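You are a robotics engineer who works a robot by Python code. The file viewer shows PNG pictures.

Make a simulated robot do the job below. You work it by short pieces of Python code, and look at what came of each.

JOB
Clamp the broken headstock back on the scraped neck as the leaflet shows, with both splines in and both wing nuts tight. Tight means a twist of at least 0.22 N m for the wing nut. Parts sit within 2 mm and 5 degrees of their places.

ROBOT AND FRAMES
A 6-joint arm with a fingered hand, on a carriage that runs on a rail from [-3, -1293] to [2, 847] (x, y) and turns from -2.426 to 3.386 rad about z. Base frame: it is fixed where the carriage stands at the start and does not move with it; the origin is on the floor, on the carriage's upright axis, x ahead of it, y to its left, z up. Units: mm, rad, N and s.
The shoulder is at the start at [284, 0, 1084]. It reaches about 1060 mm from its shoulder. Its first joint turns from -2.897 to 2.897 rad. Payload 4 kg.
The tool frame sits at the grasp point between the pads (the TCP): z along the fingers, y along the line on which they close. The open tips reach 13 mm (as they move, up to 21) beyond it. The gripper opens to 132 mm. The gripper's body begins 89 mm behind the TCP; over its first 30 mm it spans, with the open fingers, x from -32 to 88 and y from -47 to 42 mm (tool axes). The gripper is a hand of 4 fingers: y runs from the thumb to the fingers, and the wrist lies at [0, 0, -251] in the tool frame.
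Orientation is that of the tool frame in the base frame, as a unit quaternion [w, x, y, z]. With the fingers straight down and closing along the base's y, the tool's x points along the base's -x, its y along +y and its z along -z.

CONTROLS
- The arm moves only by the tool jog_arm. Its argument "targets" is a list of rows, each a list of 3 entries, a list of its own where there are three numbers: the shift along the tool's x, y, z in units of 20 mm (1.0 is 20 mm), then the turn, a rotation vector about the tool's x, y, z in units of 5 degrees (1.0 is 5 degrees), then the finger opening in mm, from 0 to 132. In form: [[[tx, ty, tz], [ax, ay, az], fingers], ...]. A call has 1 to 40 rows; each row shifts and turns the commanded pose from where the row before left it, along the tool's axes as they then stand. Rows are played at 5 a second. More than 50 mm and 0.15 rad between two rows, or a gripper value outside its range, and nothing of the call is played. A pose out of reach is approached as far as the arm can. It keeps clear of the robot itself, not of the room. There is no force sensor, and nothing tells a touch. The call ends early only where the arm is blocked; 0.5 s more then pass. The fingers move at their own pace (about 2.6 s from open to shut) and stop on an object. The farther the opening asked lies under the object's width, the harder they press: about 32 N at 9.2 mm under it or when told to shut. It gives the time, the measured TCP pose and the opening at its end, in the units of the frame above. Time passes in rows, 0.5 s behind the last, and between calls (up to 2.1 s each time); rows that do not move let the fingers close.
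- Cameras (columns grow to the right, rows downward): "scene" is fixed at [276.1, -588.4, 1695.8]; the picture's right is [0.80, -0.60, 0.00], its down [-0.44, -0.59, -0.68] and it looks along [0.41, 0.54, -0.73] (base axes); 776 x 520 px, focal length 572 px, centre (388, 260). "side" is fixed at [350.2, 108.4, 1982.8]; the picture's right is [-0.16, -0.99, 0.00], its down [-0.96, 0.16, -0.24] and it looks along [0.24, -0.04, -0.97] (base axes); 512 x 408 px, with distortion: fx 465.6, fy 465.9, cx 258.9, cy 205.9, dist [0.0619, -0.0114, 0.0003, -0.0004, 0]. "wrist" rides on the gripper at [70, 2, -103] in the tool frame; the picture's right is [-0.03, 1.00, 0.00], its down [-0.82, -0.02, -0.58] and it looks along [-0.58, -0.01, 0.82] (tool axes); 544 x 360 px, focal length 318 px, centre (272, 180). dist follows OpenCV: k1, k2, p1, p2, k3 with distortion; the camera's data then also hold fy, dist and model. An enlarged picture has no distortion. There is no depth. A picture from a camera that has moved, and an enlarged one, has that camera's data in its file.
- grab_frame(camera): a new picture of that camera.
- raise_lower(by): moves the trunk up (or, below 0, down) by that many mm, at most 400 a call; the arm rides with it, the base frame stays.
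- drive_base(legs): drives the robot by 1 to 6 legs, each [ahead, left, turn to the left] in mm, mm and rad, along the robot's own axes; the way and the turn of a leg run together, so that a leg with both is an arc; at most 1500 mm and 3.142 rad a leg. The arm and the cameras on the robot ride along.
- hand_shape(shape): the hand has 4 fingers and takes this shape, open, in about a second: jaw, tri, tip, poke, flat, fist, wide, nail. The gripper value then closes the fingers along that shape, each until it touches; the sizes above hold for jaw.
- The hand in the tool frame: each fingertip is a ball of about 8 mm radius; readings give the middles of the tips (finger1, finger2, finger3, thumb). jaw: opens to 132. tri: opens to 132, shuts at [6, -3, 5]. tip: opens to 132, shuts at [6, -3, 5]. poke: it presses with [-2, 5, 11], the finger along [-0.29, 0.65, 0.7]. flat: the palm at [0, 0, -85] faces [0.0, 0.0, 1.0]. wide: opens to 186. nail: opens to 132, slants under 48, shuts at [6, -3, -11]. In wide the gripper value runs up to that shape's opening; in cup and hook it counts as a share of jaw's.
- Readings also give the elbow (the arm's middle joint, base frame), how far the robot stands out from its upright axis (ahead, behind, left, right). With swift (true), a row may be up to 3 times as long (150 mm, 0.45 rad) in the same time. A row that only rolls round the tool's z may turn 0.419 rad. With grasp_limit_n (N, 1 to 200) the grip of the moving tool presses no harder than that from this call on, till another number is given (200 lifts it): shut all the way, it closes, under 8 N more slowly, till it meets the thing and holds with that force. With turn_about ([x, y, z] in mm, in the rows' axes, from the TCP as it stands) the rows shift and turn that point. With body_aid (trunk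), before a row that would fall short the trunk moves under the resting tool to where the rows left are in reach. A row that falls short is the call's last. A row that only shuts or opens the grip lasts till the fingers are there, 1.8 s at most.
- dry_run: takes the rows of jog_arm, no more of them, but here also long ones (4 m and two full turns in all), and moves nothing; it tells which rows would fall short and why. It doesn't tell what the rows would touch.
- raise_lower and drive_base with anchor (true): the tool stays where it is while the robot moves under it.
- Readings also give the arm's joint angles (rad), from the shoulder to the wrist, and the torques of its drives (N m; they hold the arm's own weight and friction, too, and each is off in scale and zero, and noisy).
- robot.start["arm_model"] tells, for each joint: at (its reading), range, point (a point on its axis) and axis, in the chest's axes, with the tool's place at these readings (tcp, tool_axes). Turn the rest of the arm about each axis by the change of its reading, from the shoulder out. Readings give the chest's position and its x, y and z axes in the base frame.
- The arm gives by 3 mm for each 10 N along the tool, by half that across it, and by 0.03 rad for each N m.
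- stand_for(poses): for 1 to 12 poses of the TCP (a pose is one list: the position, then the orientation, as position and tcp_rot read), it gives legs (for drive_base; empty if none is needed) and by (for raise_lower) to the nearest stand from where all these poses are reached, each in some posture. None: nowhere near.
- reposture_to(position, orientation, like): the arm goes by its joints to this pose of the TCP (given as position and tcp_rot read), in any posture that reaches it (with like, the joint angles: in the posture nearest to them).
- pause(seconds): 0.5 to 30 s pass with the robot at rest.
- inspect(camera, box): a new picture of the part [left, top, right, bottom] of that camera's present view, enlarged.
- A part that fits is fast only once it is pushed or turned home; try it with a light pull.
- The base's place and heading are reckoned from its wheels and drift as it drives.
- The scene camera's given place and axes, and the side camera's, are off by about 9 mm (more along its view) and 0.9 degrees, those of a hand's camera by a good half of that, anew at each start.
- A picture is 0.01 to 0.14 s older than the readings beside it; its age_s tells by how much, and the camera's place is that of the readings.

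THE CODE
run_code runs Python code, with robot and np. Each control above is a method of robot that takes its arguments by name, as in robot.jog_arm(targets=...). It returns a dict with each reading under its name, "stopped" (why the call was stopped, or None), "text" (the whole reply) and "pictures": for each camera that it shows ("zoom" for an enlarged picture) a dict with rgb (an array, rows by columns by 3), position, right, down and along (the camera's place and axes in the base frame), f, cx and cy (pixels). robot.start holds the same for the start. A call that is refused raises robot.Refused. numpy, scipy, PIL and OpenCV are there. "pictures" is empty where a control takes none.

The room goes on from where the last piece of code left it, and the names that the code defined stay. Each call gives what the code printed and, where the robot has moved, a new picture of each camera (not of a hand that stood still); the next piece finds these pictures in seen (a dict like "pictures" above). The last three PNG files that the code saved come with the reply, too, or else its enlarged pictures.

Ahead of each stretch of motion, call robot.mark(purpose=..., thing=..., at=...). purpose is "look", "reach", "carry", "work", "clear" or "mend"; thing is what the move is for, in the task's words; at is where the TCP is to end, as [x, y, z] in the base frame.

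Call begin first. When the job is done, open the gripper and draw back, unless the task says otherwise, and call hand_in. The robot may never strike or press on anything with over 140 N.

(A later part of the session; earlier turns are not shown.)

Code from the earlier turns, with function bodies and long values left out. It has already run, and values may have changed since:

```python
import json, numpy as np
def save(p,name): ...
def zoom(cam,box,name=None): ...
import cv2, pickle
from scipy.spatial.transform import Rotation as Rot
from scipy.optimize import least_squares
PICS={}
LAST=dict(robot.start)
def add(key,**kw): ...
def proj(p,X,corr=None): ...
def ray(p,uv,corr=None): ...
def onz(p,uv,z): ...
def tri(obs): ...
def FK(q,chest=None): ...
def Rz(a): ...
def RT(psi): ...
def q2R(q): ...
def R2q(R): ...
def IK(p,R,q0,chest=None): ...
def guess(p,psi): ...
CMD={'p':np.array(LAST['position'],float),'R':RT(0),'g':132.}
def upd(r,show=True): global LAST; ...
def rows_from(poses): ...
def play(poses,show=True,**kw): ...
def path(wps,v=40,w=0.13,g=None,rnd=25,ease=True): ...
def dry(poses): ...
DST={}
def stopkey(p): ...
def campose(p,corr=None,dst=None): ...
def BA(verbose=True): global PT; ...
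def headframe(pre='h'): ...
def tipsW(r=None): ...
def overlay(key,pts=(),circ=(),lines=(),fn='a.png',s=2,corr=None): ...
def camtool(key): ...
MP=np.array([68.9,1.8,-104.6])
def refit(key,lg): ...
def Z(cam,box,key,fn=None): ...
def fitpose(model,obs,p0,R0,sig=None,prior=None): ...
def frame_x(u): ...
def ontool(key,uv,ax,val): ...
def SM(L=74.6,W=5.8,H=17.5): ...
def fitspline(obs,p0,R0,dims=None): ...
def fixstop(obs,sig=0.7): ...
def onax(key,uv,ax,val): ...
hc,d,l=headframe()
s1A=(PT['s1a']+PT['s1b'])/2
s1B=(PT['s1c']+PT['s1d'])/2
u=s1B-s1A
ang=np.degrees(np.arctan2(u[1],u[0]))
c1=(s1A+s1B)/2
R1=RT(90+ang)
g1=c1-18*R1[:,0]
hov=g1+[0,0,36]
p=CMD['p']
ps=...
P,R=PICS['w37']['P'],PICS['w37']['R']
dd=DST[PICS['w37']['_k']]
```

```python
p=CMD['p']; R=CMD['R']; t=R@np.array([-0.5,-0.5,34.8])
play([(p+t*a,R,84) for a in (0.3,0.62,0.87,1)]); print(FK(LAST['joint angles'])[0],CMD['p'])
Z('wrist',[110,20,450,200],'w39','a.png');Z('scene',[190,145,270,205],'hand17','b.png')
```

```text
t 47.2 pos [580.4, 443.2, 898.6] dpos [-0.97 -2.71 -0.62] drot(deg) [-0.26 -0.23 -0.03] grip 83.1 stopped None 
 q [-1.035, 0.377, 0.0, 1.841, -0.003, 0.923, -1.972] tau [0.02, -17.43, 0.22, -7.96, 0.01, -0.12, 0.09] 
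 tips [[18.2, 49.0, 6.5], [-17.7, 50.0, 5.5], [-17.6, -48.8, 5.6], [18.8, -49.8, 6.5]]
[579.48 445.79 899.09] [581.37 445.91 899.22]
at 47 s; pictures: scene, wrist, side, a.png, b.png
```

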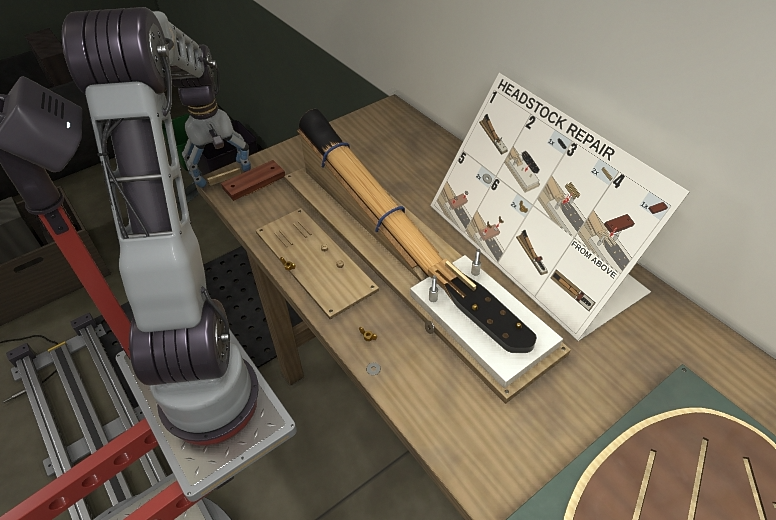

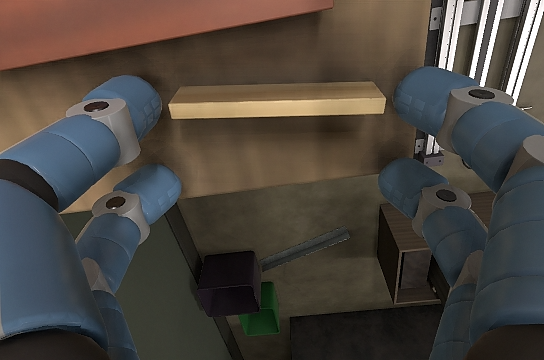

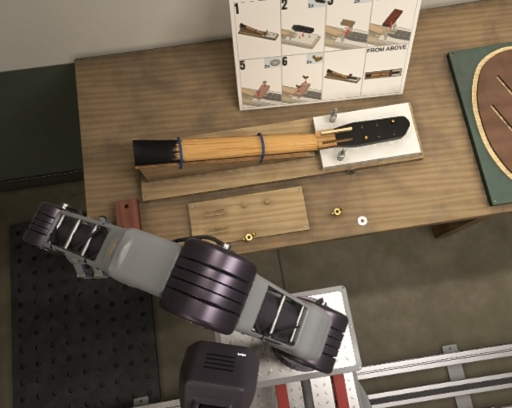

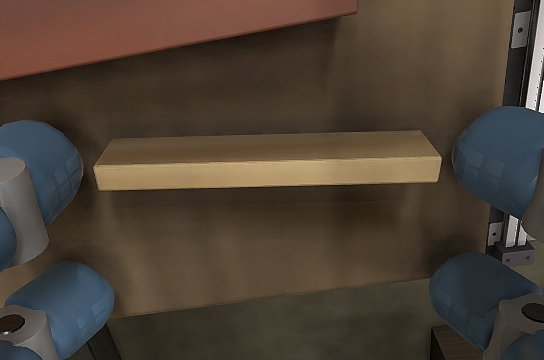

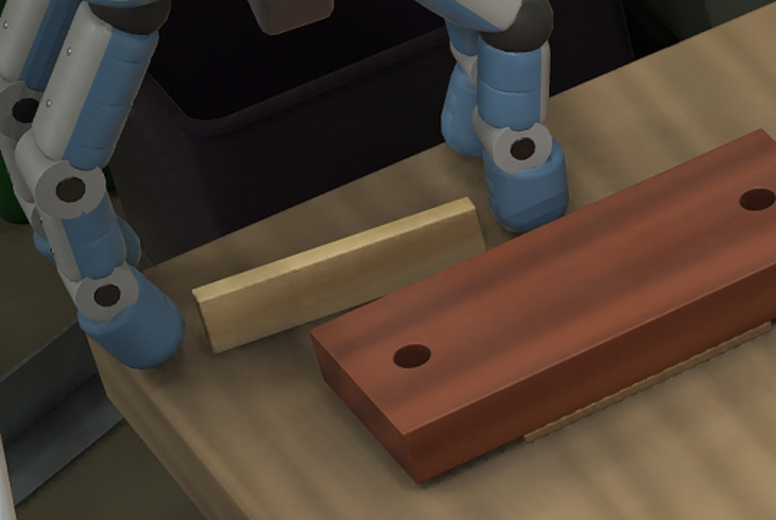

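```python
p=CMD['p']; R=CMD['R']
play([(p,R,62),(p,R,62)],grasp_limit_n=8)
Z('wrist',[110,20,450,200],'w40','a.png');Z('scene',[190,145,270,205],'hand18','b.png')
```

```text
t 48.9 pos [580.4, 443.4, 898.9] dpos [-0.97 -2.51 -0.32] drot(deg) [-0.1  -0.24 -0.03] grip 63.4 stopped None 
 q [-1.035, 0.375, 0.0, 1.841, -0.003, 0.923, -1.972] tau [0.3, -18.24, -0.39, -7.66, 0.05, 0.02, 0.08] 
 tips [[18.7, 43.1, 4.8], [-17.8, 30.8, 5.2], [-18.4, -30.4, 5.0], [17.8, -44.2, 4.4]]
at 49 s; pictures: scene, wrist, side, a.png, b.png
```

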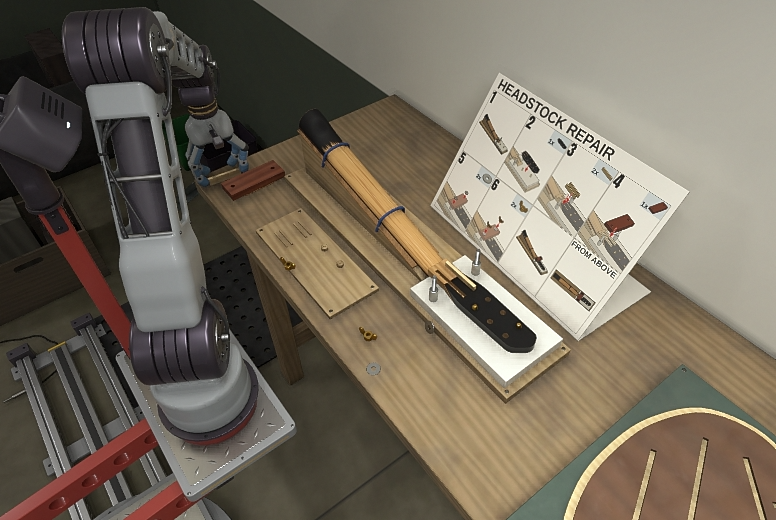

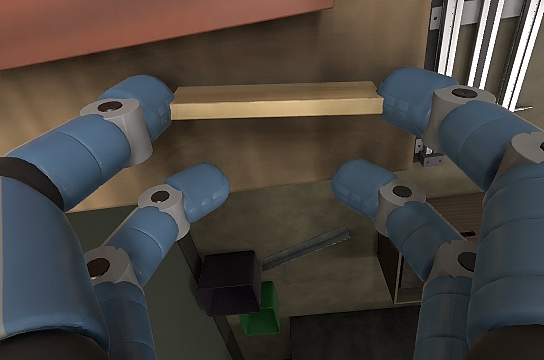

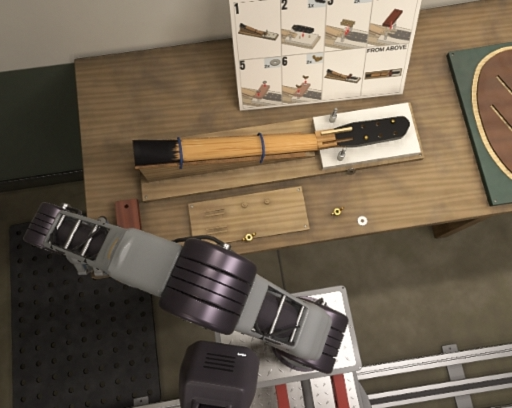

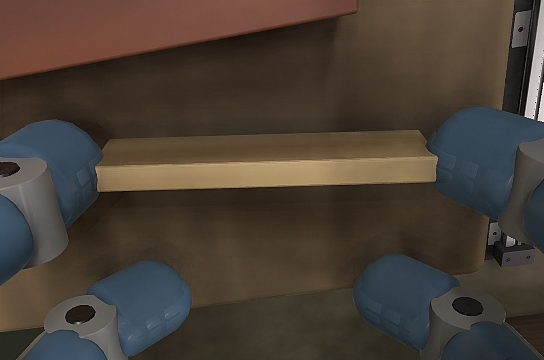

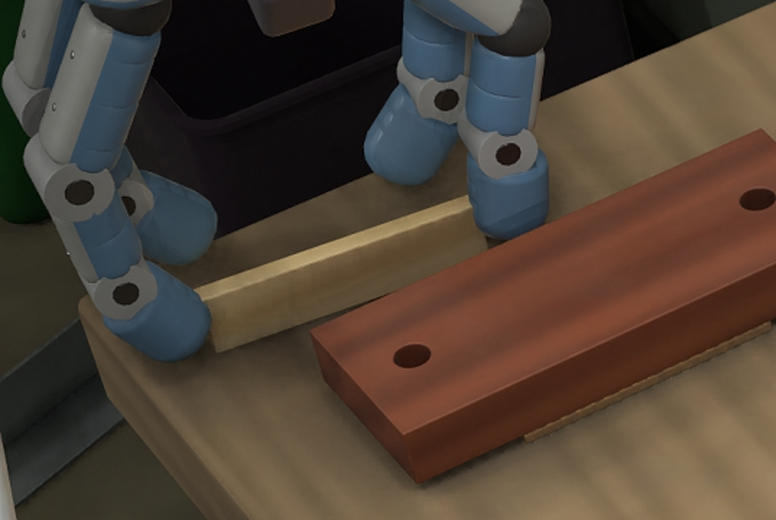

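```python
robot.mark(purpose='carry',thing='spline',at=[725,-149,950])
p=CMD['p']; R=CMD['R']
play([(p+[0,0,5],R,62),(p+[0,0,16],R,62),(p+[1,-2,40],R,62)])
Z('wrist',[110,20,450,200],'w41','a.png');Z('scene',[185,130,275,200],'hand19','b.png')
```

```text
t 50.1 pos [582.0, 441.4, 938.8] dpos [-0.37 -2.51 -0.42] drot(deg) [-0.1  -0.24 -0.03] grip 64.2 stopped None 
 q [-1.03, 0.332, 0.0, 1.792, -0.003, 1.018, -1.977] tau [0.22, -16.99, -0.34, -8.62, -0.13, 0.0, 0.16] 
 tips [[18.2, 41.9, 4.3], [-18.6, 33.1, 4.5], [-18.6, -31.7, 4.5], [17.8, -44.2, 4.4]]
at 50 s; pictures: scene, wrist, side, a.png, b.png
```

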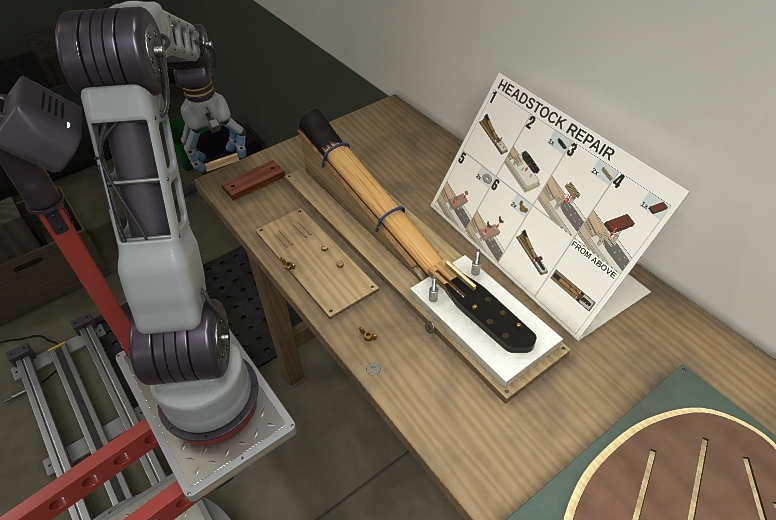

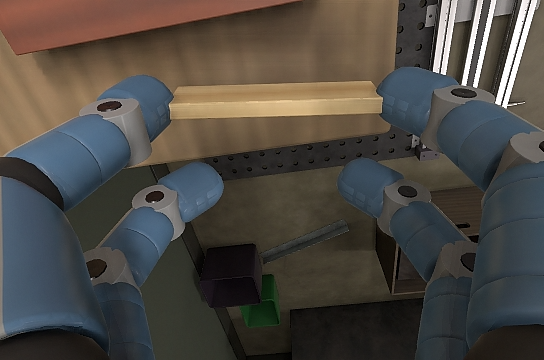

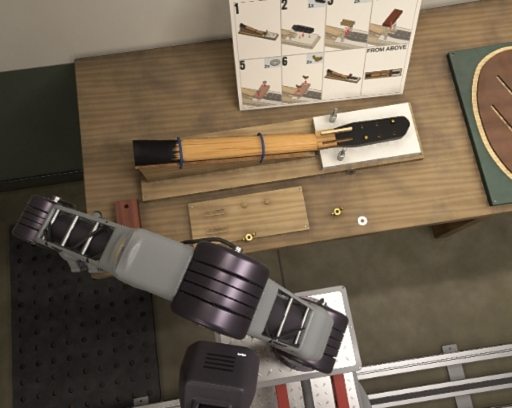

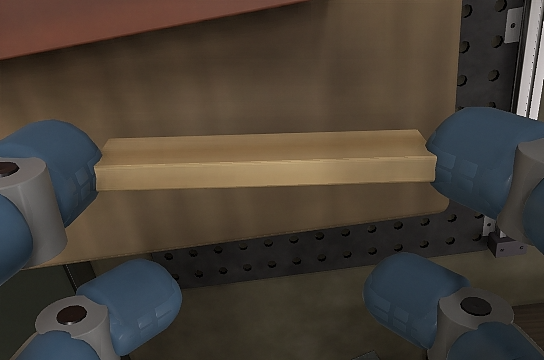

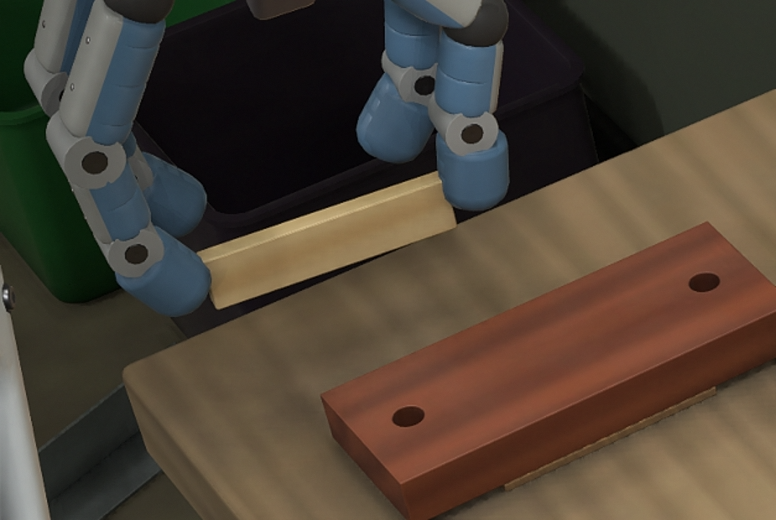

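```python
slotN=np.mean([PT[n] for n in ('aN','aN2','bN','bN2')],0); tx=slotN[0]-17.8; ty=slotN[1]
ps=path([([600,350,1005],RT(45)),([650,90,1042],RT(-70)),([tx-8,ty+18,1030],RT(-170)),([tx,ty,1008],RT(-180)),([tx,ty,963],RT(-180))],v=32,w=0.135,rnd=14)
print(len(ps)); dry(ps); play(ps); print(FK(LAST['joint angles'])[0],CMD['p'])
Z('wrist',[140,10,280,150],'w42','a.png');Z('wrist',[280,10,420,150],'w43','b.png');Z('scene',[405,235,505,320],'hand20','c.png')
```

```text
37
every row is in reach
fingertips at the last pose, as now bent (base frame): [[744.0, -192.0, 958.0], [707.0, -183.0, 958.0], [707.0, -118.0, 958.0], [743.0, -106.0, 958.0]]
t 58.0 pos [725.5, -150.8, 963.3] dpos [ 0.41 -1.97  0.3 ] drot(deg) [-0.34 -0.23 -0.  ] grip 62.9 stopped None 
 q [0.349, 0.133, 0.0, 1.998, -0.005, 1.005, 1.227] tau [-0.6, -12.59, -0.39, -8.73, 0.05, -0.02, 0.06] 
 tips [[18.2, 41.9, 4.3], [-18.1, 28.2, 3.9], [-17.9, -27.9, 3.3], [17.8, -44.2, 4.4]]
[ 725.23 -149.44  963.45] [ 725.09 -148.83  963.  ]
at 58 s; pictures: scene, wrist, side, a.png, b.png, c.png
```

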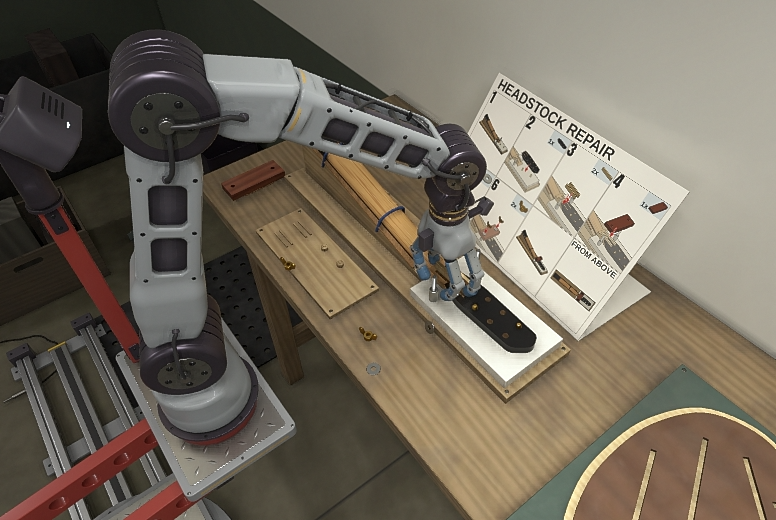

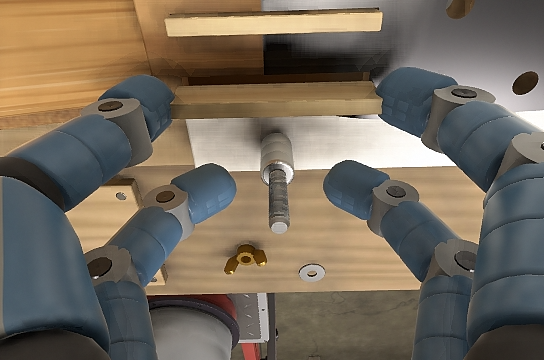

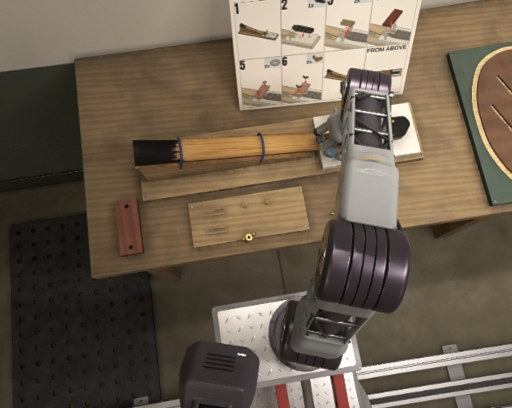

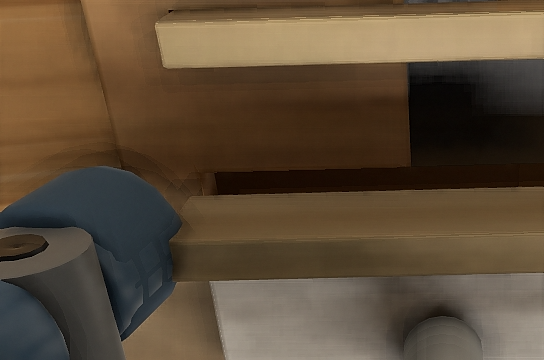

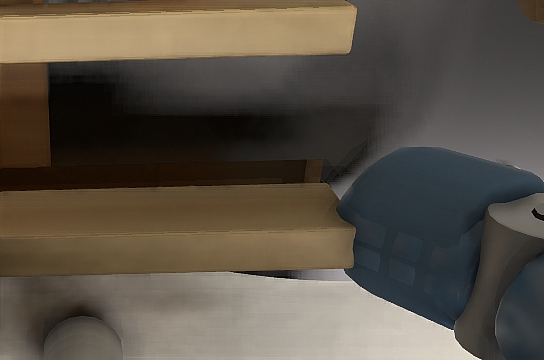

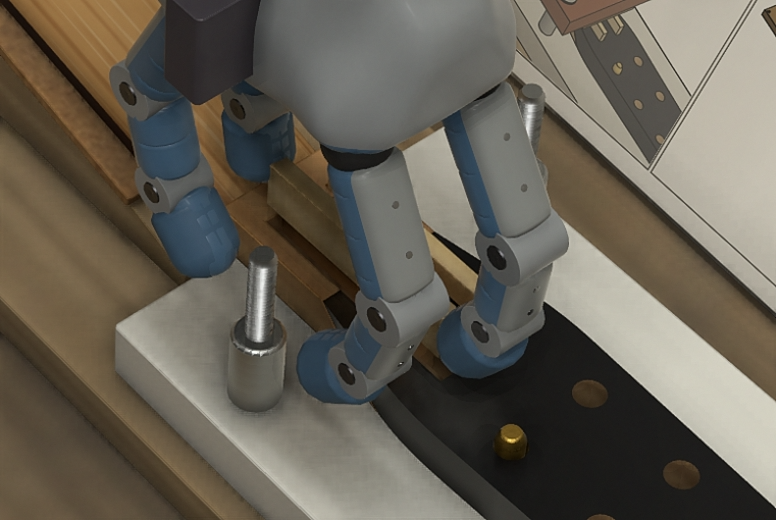

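```python
Z('scene',[428,256,468,286],'hand21','a.png');Z('wrist',[210,190,350,290],'w44','b.png');Z('wrist',[90,150,230,250],'w45','c.png')
```

```text
at 58 s; pictures: a.png, b.png, c.png
```

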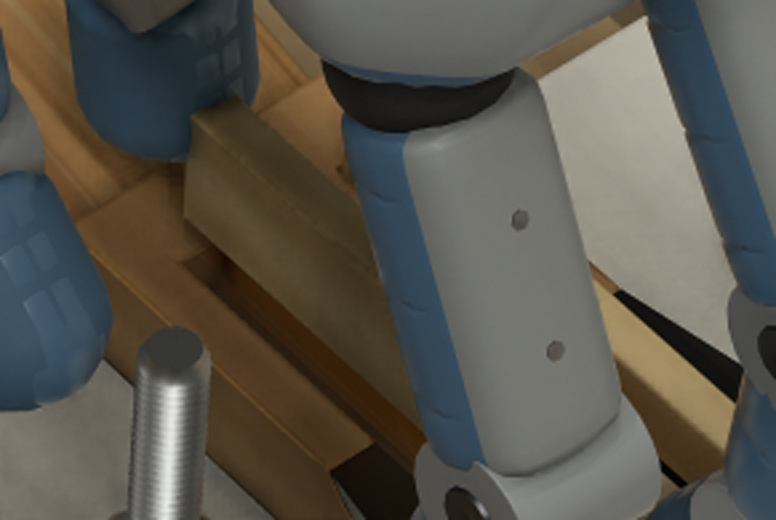

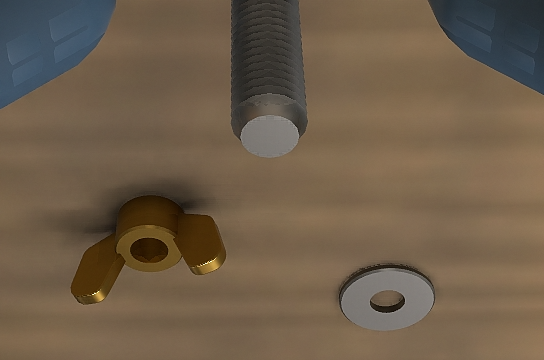

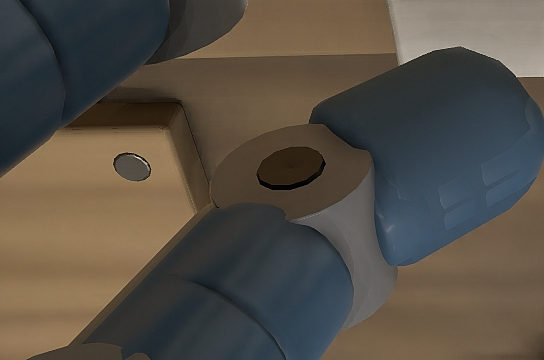

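```python
add('w44',stN=(270,136),nut2=(149,250.5),wf=(387.5,301.5)); add('w45',nC=(132,167)); add('w42',aN2=(202,173)); add('hand21',stN=(175,348),aN=(178,262))
BA()
for n in 'aN aN2 bN bN2 stN stF nut2 wf'.split(): print(n,PT[n])
zt=PT['aN'][2]
print('slot edge now',onz('w42',(202,173),zt),onz('w42',(400,167),zt),onz('w43',(60,165),zt),onz('w43',(322,159),zt), onz('hs3',(424,400),zt),onz('hs3',(449,382.5),zt))
ob=[('w42','nrb',(189,197)),('w42','nrt',(169,242)),('w42','nlt',(175,281.5)),('w43','frb',(328,183)),('w43','frt',(356,226)),('w43','flt',(354.5,268)),
 ('hand21','nlt',(191,116)),('hand21','nlb',(183,216)),('hand21','nrt',(238,96))]
sp=fitspline(ob,[743,-149,962],RT(-90),dims=[74.67,5.89,17.66])
```

```text
scene [  9.67   5.34 -21.02  -3.8  -11.36  12.01]
side [-1.44 -4.89 -0.6   2.83  1.84 -1.26]
wrist [-2.43  5.4   5.57 -4.44 -0.5   1.79]
[ 407.1  404.8 1267.2] [ 0.05  0.21  0.35  0.4  -0.05 -1.39]
[ 407.5  404.1 1386.9] [-0.5  -0.02 -0.06 -0.33  1.09  0.09]
[ 567.6  378.5 1036.8] [ 0.85 -1.06  0.17 -0.59 -0.52 -0.29]
[ 608.7  346.2 1031.7] [-0.24  0.38 -0.24 -0.74  0.29 -0.4 ]
[ 622.6   27.4 1194.1] [ 0.46  0.33 -0.41 -0.19 -1.75  1.91]
[ 644.7 -217.9 1002.8] [-0.04 -0.42  0.21 -0.17  0.06  0.02]
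[ 646.2 -208.  1057.6] [ 0.06 -0.69 -0.01 -0.55  0.04  0.52]
[ 752.2 -300.4 1071.5] [-0.22  0.66  0.28  1.    0.94 -0.01]
[ 753.4 -302.9 1038.7] [-0.    0.03 -0.78  0.67 -0.62 -0.51]
[ 767.   -80.7 1070.8] [-0.05 -0.16  0.59  1.92  0.59 -2.03]
[ 793.7 -150.8 1068.3] [-0.25  0.55 -0.22  0.38 -0.01  2.04]
rms 0.749081672956687 [(2.1, ('hs2', 'stN')), (2.2, ('sc1', 'c2')), (2.6, ('hs2', 'kN')), (2.7, ('w21', 'aF2')), (2.9, ('hand21', 'aN'))]
aN [ 739.37 -110.92  936.55]
aN2 [ 746.03 -111.03  936.5 ]
bN [ 739.87 -187.09  936.53]
bN2 [ 746.29 -186.93  936.49]
stN [ 703.95 -148.7   981.46]
stF [ 803.92 -148.87  981.45]
nut2 [ 581.28 -121.68  890.41]
wf [ 550.97 -178.43  882.32]
slot edge now [ 746.02 -111.1   936.55] [ 746.05 -142.45  936.55] [ 746.27 -145.61  936.55] [ 746.01 -186.82  936.55] [ 739.5  -187.15  936.55] [ 745.85 -186.91  936.55]
rms 1.18 dims [74.69  5.89 17.58]
top centre [ 741.42 -149.03  960.91] rot [ 1.53 -0.74 -0.68]
n bottom mid [ 742.09 -111.23  944.34]
f bottom mid [ 741.21 -185.89  942.33]
at 58 s; pictures: none, as the robot has not moved
```

```python
def toolpose(key):
    p=PICS[key]; d=DST.get(p['_k'],np.zeros(6)); 
    o,Rc=campose(p); Rt=cv2.Rodrigues(d[3:].copy())[0]@p['R']
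    return p['P']+d[:3]+(p['R']@MP-Rt@MP),Rt
def fit2(obs,p0,R0,sr=0.005,dims=(74.67,5.89,17.66)):
    m=SM(*dims)
    def f(x):
        R=cv2.Rodrigues(x[3:6].copy())[0]@R0
        return np.concatenate([(proj(k,x[:3]+R@m[n])-uv)/(np.array([3,1.]) if PICS[k]['cam']=='wrist' else 1.5*PICS[k]['f']/3400) for k,n,uv in obs]+[x[3:]/sr])
    s=least_squares(f,np.r_[p0,0,0,0]); R=cv2.Rodrigues(s.x[3:6].copy())[0]@R0; print('res',s.fun.round(1)); print('top',s.x[:3],'rot',np.degrees(s.x[3:]))
    for e in 'nf': print(e,'bottom mid',s.x[:3]+R@(m[e+'lb']+m[e+'rb'])/2)
    return s.x[:3],R
Pt,Rt=toolpose('w42'); print(Pt,Rot.from_matrix(Rt@RT(-180).T).as_rotvec(degrees=True))
P0,R0=toolpose('w39'); print('at pick, tool frame:',[R0.T@(PT[n]-P0) for n in 's1a s1b s1c s1d'.split()])
Rs=Rt@RT(-180).T@RT(-90)
sp=fit2(ob,[743,-149,962],Rs); print(Rt.T@(sp[0]-Pt))
sp=fit2(ob[:6],[743,-149,962],Rs); print(Rt.T@(sp[0]-Pt))
```

```text
[ 724.98 -148.99  963.22] [-0.32 -0.22 -0.03]
at pick, tool frame: [array([15.1 , 36.62,  1.  ]), array([20.73, 36.51,  0.95]), array([ 14.87, -38.04,   1.18]), array([ 20.59, -38.02,   1.13])]
res [ 1.7 -0.5 -1.7 -0.5 -0.7  0.5 -0.1 -0.1  2.1  0.4 -0.  -0.3 -0.4  0.  -0.1  1.6 -1.9 -1.1  1.   0.2 -0.2]
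top [ 741.73 -148.62  961.59] rot [ 0.3   0.05 -0.06]
n bottom mid [ 741.84 -111.3   943.92]
f bottom mid [ 741.73 -185.96  943.95]
[16.75 -0.38  1.69]
res [ 2.1 -0.1 -1.4 -0.3 -0.3  0.4 -0.7  0.   1.2  0.5 -0.8 -0.5  0.2 -0.   0.2]
top [ 741.46 -148.48  960.93] rot [ 0.07 -0.    0.06]
n bottom mid [ 741.5  -111.22  943.1 ]
f bottom mid [ 741.55 -185.89  943.43]
[16.47 -0.53  2.36]
at 58 s; pictures: none, as the robot has not moved
```

```python
p=CMD['p']+[0.95,-0.35,0]; R=Rot.from_rotvec([0.15,0.1,0],degrees=True).as_matrix()@CMD['R']
play([(p+[0,0,-3.5],R,62),(p+[0,0,-5.8],R,62)]); print(FK(LAST['joint angles'])[0],CMD['p'])
Z('wrist',[140,10,280,150],'w46','a.png');Z('wrist',[280,10,420,150],'w47','b.png');Z('scene',[428,256,468,286],'hand22','c.png')
```

```text
t 59.0 pos [726.9, -148.8, 957.9] dpos [0.86 0.38 0.7 ] drot(deg) [-0.15  0.13  0.  ] grip 62.8 stopped None 
 q [0.347, 0.147, 0.0, 1.997, -0.002, 1.002, 1.225] tau [-0.03, -13.09, -0.12, -8.69, 0.03, -0.05, 0.1] 
 tips [[18.2, 41.9, 4.3], [-18.1, 28.2, 3.9], [-17.9, -27.9, 3.3], [17.8, -44.2, 4.4]]
[ 726.79 -148.39  957.66] [ 726.04 -149.18  957.2 ]
at 59 s; pictures: scene, wrist, side, a.png, b.png, c.png
```

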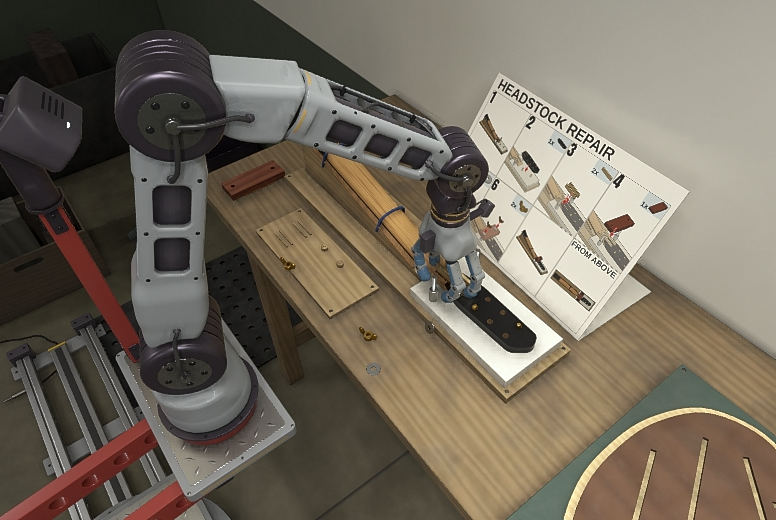

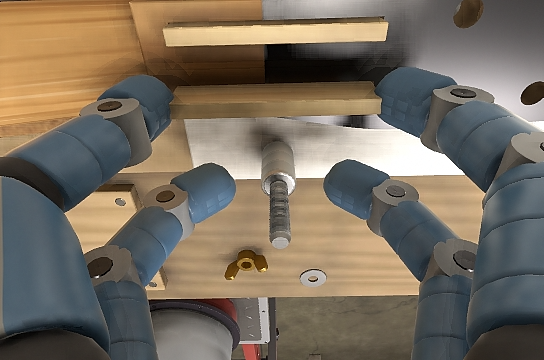

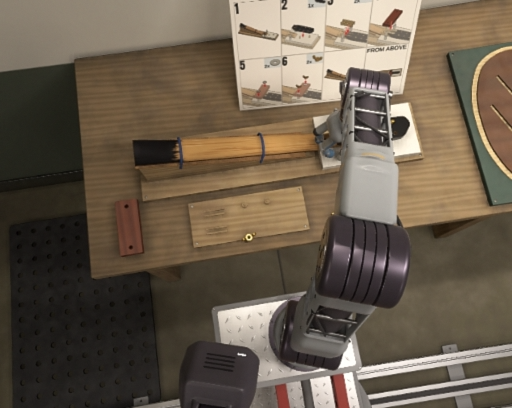

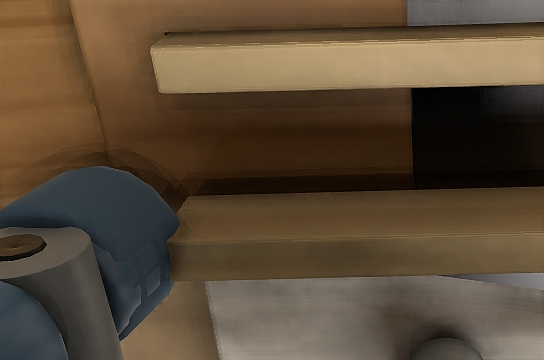

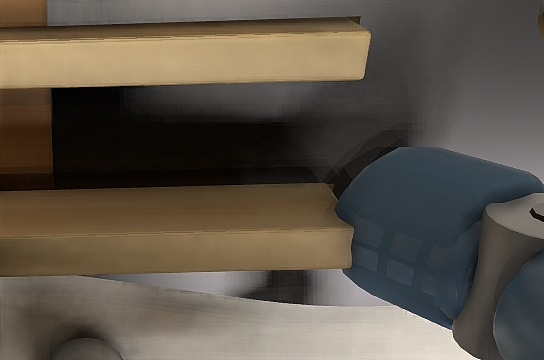

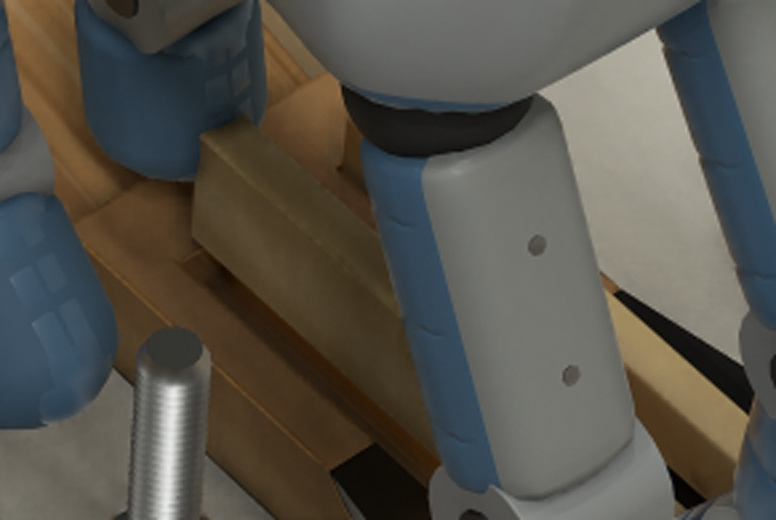

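```python
Z('wrist',[210,200,350,300],'w48','b.png')
for n,a,b in (('q1',('w42',(163,69)),('hs3',(250,68))),('q2',('w43',(352,54)),('hs3',(515,307)))): PT[n]=tri([a,b]); print(n,PT[n],proj(a[0],PT[n]))
PT['q1']=onz('w42',(163,69),PT['q1'][2]); PT['q2']=onz('w43',(352,54),PT['q2'][2])
```

```text
q1 [ 763.02 -110.92  944.61] [164.47  68.18]
q2 [ 762.48 -186.01  944.93] [349.67  56.19]
at 59 s; pictures: b.png
```

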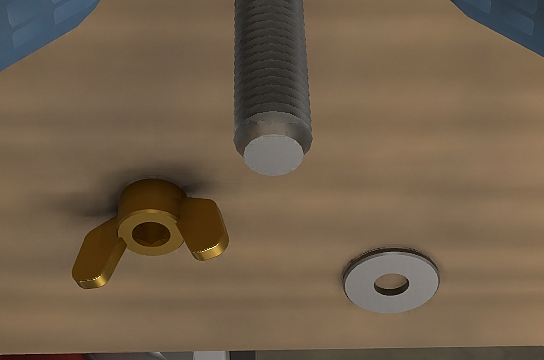

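```python
fixstop([('w46','q1',(159,94)),('w47','q2',(365,80)),('w48','stN',(273.5,155)),('w48','nut2',(151,234.5)),('w48','wf',(391.5,284.5))])
Pt,Rt=toolpose('w46'); print(Pt,Rot.from_matrix(Rt@RT(-180).T).as_rotvec(degrees=True))
ob=[('w46','nrb',(186,197)),('w46','nrt',(166,242)),('w46','nlt',(172,281.5)),('w47','frb',(326,183)),('w47','frt',(354,226)),('w47','flt',(352.5,268)),
 ('hand22','nlt',(201,137)),('hand22','nlb',(192,237)),('hand22','nrt',(247,117))]
sp=fit2(ob,[743,-149,956],Rt@RT(-180).T@RT(-90)); print(Rt.T@(sp[0]-Pt))
```

```text
stop [ 0.21 -0.25  0.15  0.11 -1.55  0.33] res 0.32886707229118883
[ 727.16 -148.65  957.7 ] [-0.    0.18  0.02]
res [ 2.  -0.6 -1.5 -0.6 -0.4  0.5 -0.1 -0.1  2.   0.4 -0.  -0.3 -0.6 -0.1 -0.4  1.2 -2.  -1.1  1.   0.2 -0.2]
top [ 743.93 -147.98  956.01] rot [ 0.28  0.05 -0.06]
n bottom mid [ 743.88 -110.56  938.53]
f bottom mid [ 743.83 -185.22  938.17]
[16.77 -0.67  1.64]
at 59 s; pictures: none, as the robot has not moved
```

```python
p=CMD['p']+[-1.1,-1.1,0]; R=CMD['R']
play([(p+[0,0,-0.3],R,62),(p+[0,0,-0.8],R,62)]); print(FK(LAST['joint angles'])[0],CMD['p'])
Z('wrist',[140,10,280,150],'w46','a.png');Z('wrist',[280,10,420,150],'w47','b.png');Z('scene',[428,256,468,286],'hand22','c.png')
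```

```text
t 59.9 pos [725.0, -150.9, 956.3] dpos [ 0.06 -0.62 -0.1 ] drot(deg) [-0.15  0.13  0.  ] grip 62.6 stopped None 
 q [0.351, 0.145, 0.0, 2.004, -0.002, 0.997, 1.222] tau [-0.11, -12.63, 0.02, -8.8, 0.03, -0.03, 0.13] 
 tips [[18.2, 41.9, 4.3], [-18.5, 29.7, 3.9], [-17.9, -29.3, 4.1], [17.8, -44.2, 4.4]]
[ 724.61 -149.46  956.17] [ 724.94 -150.28  956.4 ]
at 60 s; pictures: scene, wrist, side, a.png, b.png, c.png
```

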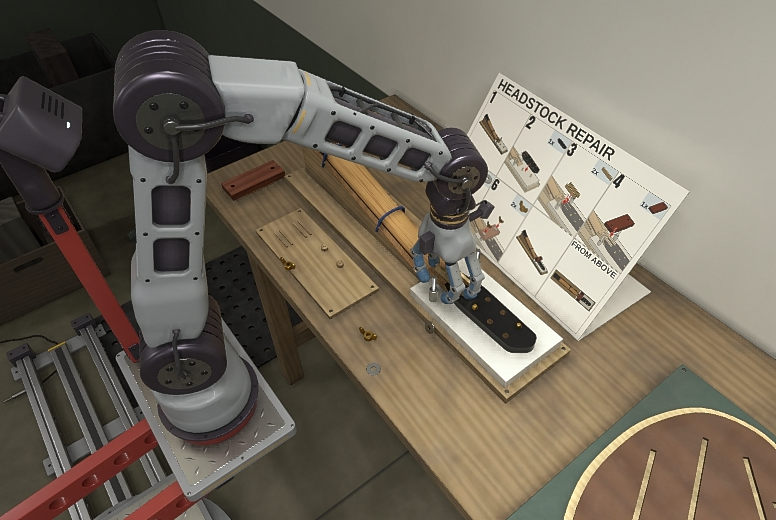

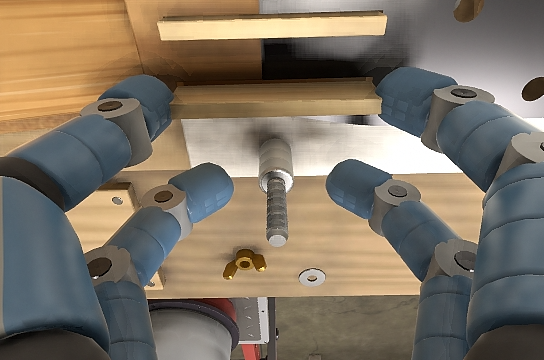

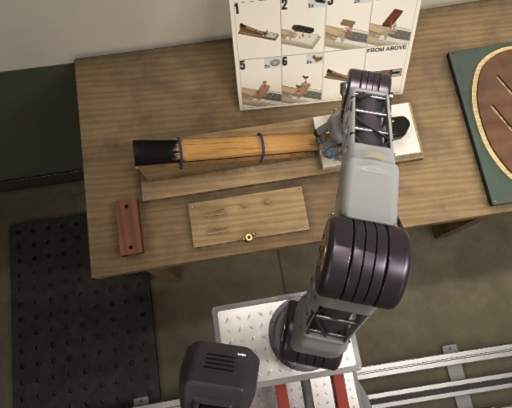

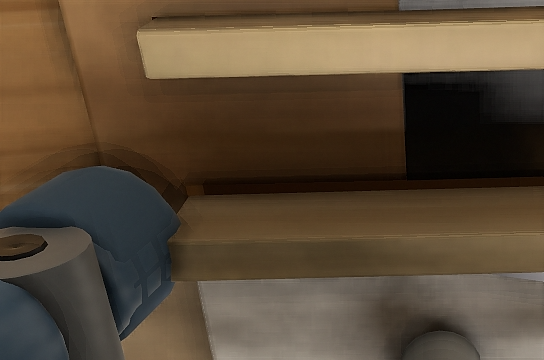

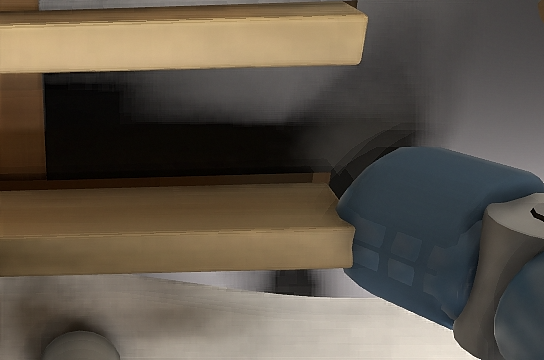

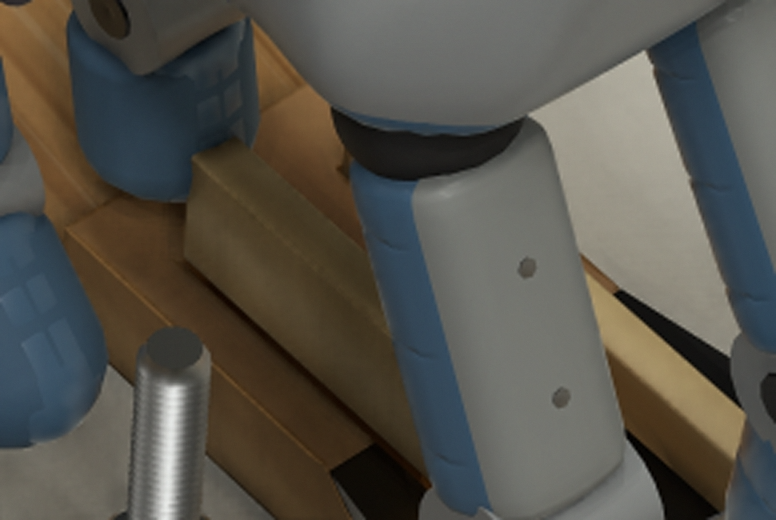

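```python
p=CMD['p']+[0.55,0,0]; R=CMD['R']
play([(p,R,62)]); print(FK(LAST['joint angles'])[0],CMD['p'])
Z('wrist',[140,10,280,150],'w46','a.png');Z('wrist',[280,10,420,150],'w47','b.png');Z('scene',[428,256,468,286],'hand22','c.png')
```

```text
t 60.7 pos [725.3, -151.2, 957.0] dpos [-0.19 -0.92  0.6 ] drot(deg) [-0.15  0.13  0.  ] grip 61.2 stopped None 
 q [0.353, 0.147, 0.0, 2.0, -0.002, 0.998, 1.22] tau [-0.22, -13.61, 0.22, -8.7, -0.02, -0.09, 0.05] 
 tips [[18.2, 41.9, 4.3], [-18.0, 26.2, 4.3], [-18.4, -25.3, 4.0], [17.8, -44.2, 4.4]]
[ 725.64 -150.77  956.64] [ 725.49 -150.28  956.4 ]
at 61 s; pictures: scene, wrist, side, a.png, b.png, c.png
```

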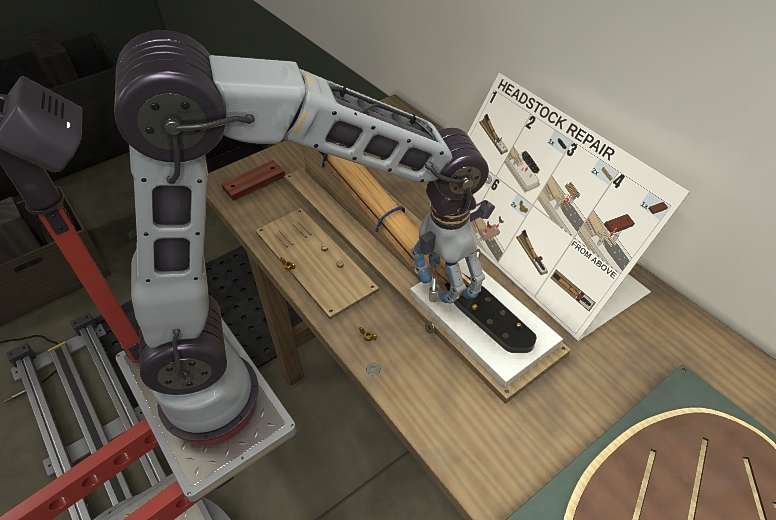

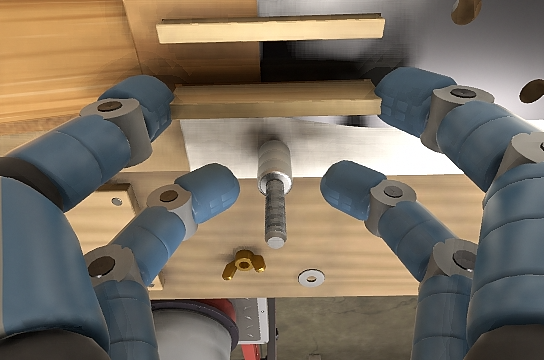

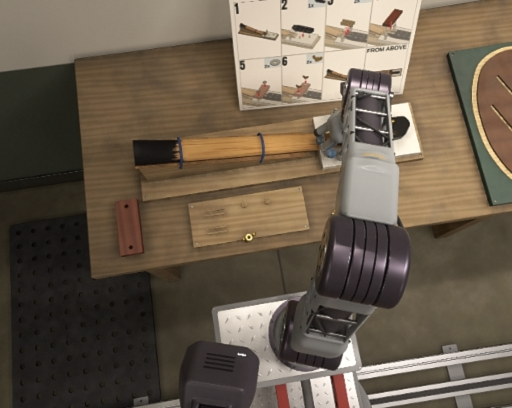

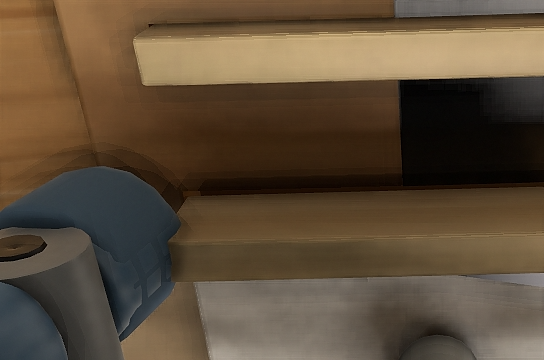

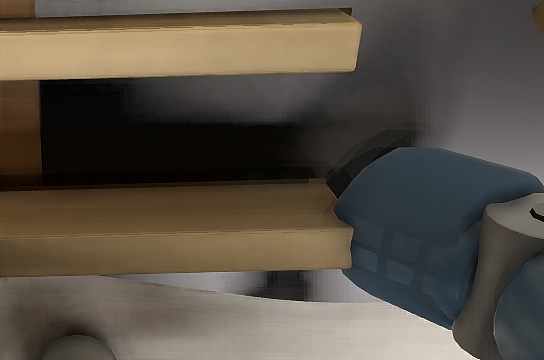

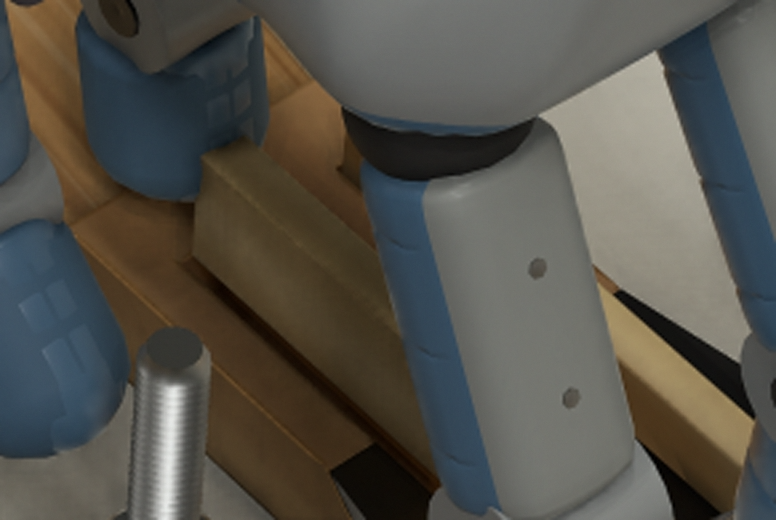

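```python
p=CMD['p']+[0,0.25,0]; R=CMD['R']
play([(p+[0,0,-z],R,62) for z in (0.6,1.6,3,4.5,6)]); print(FK(LAST['joint angles'])[0],CMD['p'])
Z('wrist',[140,10,280,150],'w46','a.png');Z('wrist',[280,10,420,150],'w47','b.png');Z('scene',[428,256,468,286],'hand22','c.png')
```

```text
t 62.2 pos [725.7, -151.3, 950.3] dpos [ 0.21 -1.27 -0.1 ] drot(deg) [-0.26  0.13  0.  ] grip 62.5 stopped None 
 q [0.351, 0.152, 0.0, 2.011, -0.003, 0.981, 1.222] tau [-0.21, -13.34, -0.43, -8.12, 0.02, -0.12, 0.07] 
 tips [[18.2, 41.9, 4.3], [-18.1, 28.8, 4.0], [-18.2, -27.3, 4.3], [17.8, -44.2, 4.4]]
[ 725.43 -149.98  950.76] [ 725.49 -150.03  950.4 ]
at 62 s; pictures: scene, wrist, side, a.png, b.png, c.png
```

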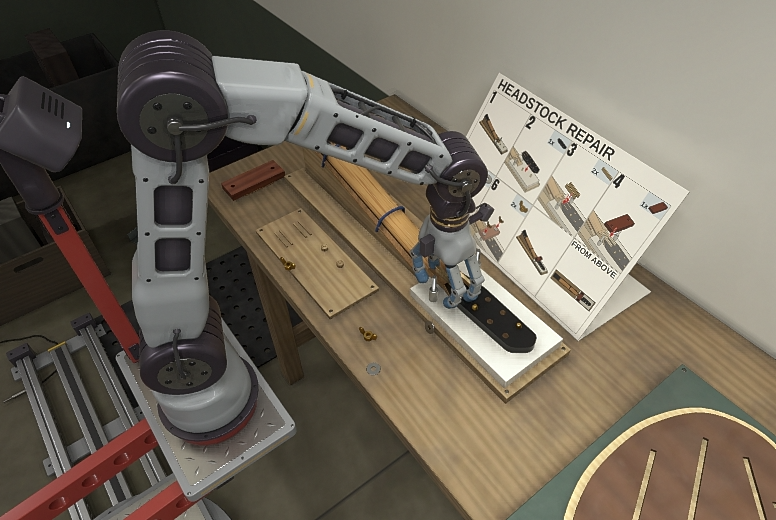

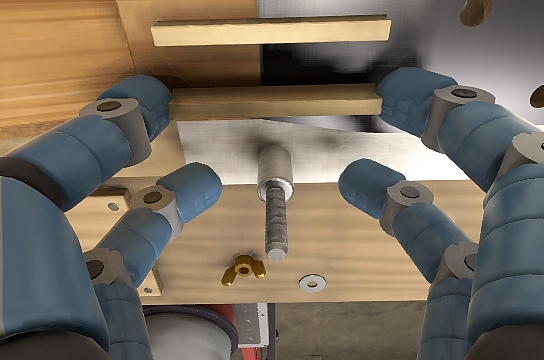

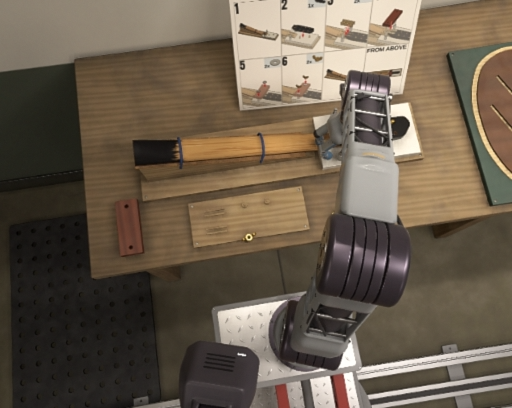

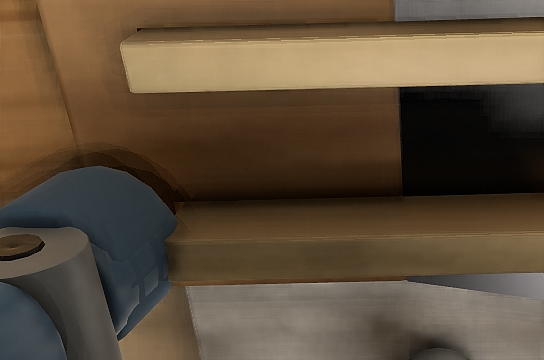

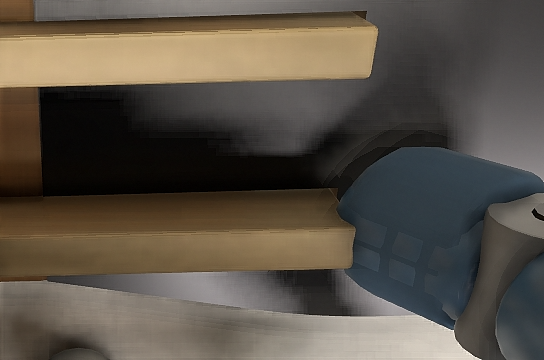

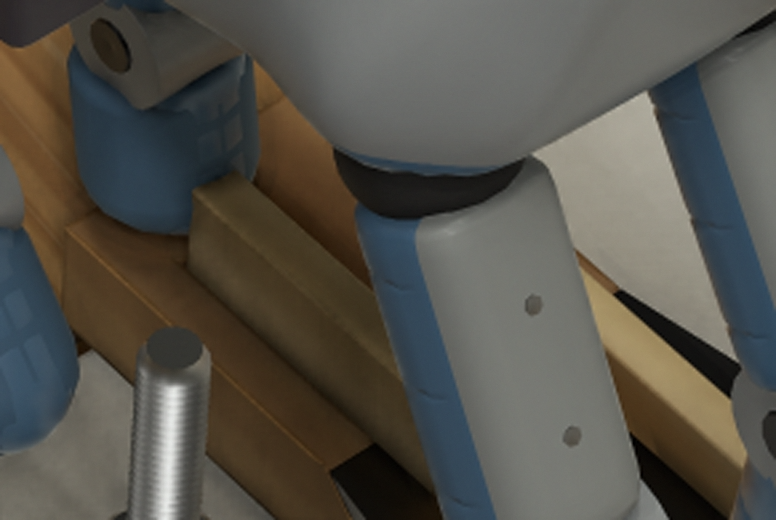

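```python
p=CMD['p']; R=CMD['R']
robot.mark(purpose='clear',thing='spline',at=[p[0],p[1],1010])
play([(p+[0,0,0.8],R,85),(p+[0,0,1.5],R,85),(p+[0,0,3],R,85),(p+[0,0,10],R,85),(p+[0,0,22],R,85)]); print(FK(LAST['joint angles'])[0],CMD['p'])
Z('wrist',[150,0,400,130],'w49','a.png');Z('scene',[415,250,495,310],'hand23','c.png')
```

```text
t 64.8 pos [725.9, -151.2, 972.6] dpos [ 0.41 -1.17  0.2 ] drot(deg) [-0.15  0.13  0.  ] grip 85.9 stopped None 
 q [0.353, 0.129, 0.0, 1.976, -0.002, 1.04, 1.22] tau [-0.49, -12.38, -0.56, -8.67, -0.03, 0.0, 0.08] 
 tips [[18.1, 51.5, 4.9], [-17.9, 50.2, 4.4], [-18.9, -49.9, 5.9], [17.9, -51.2, 4.4]]
[ 725.1  -150.58  972.71] [ 725.49 -150.03  972.4 ]
at 65 s; pictures: scene, wrist, side, a.png, c.png
```

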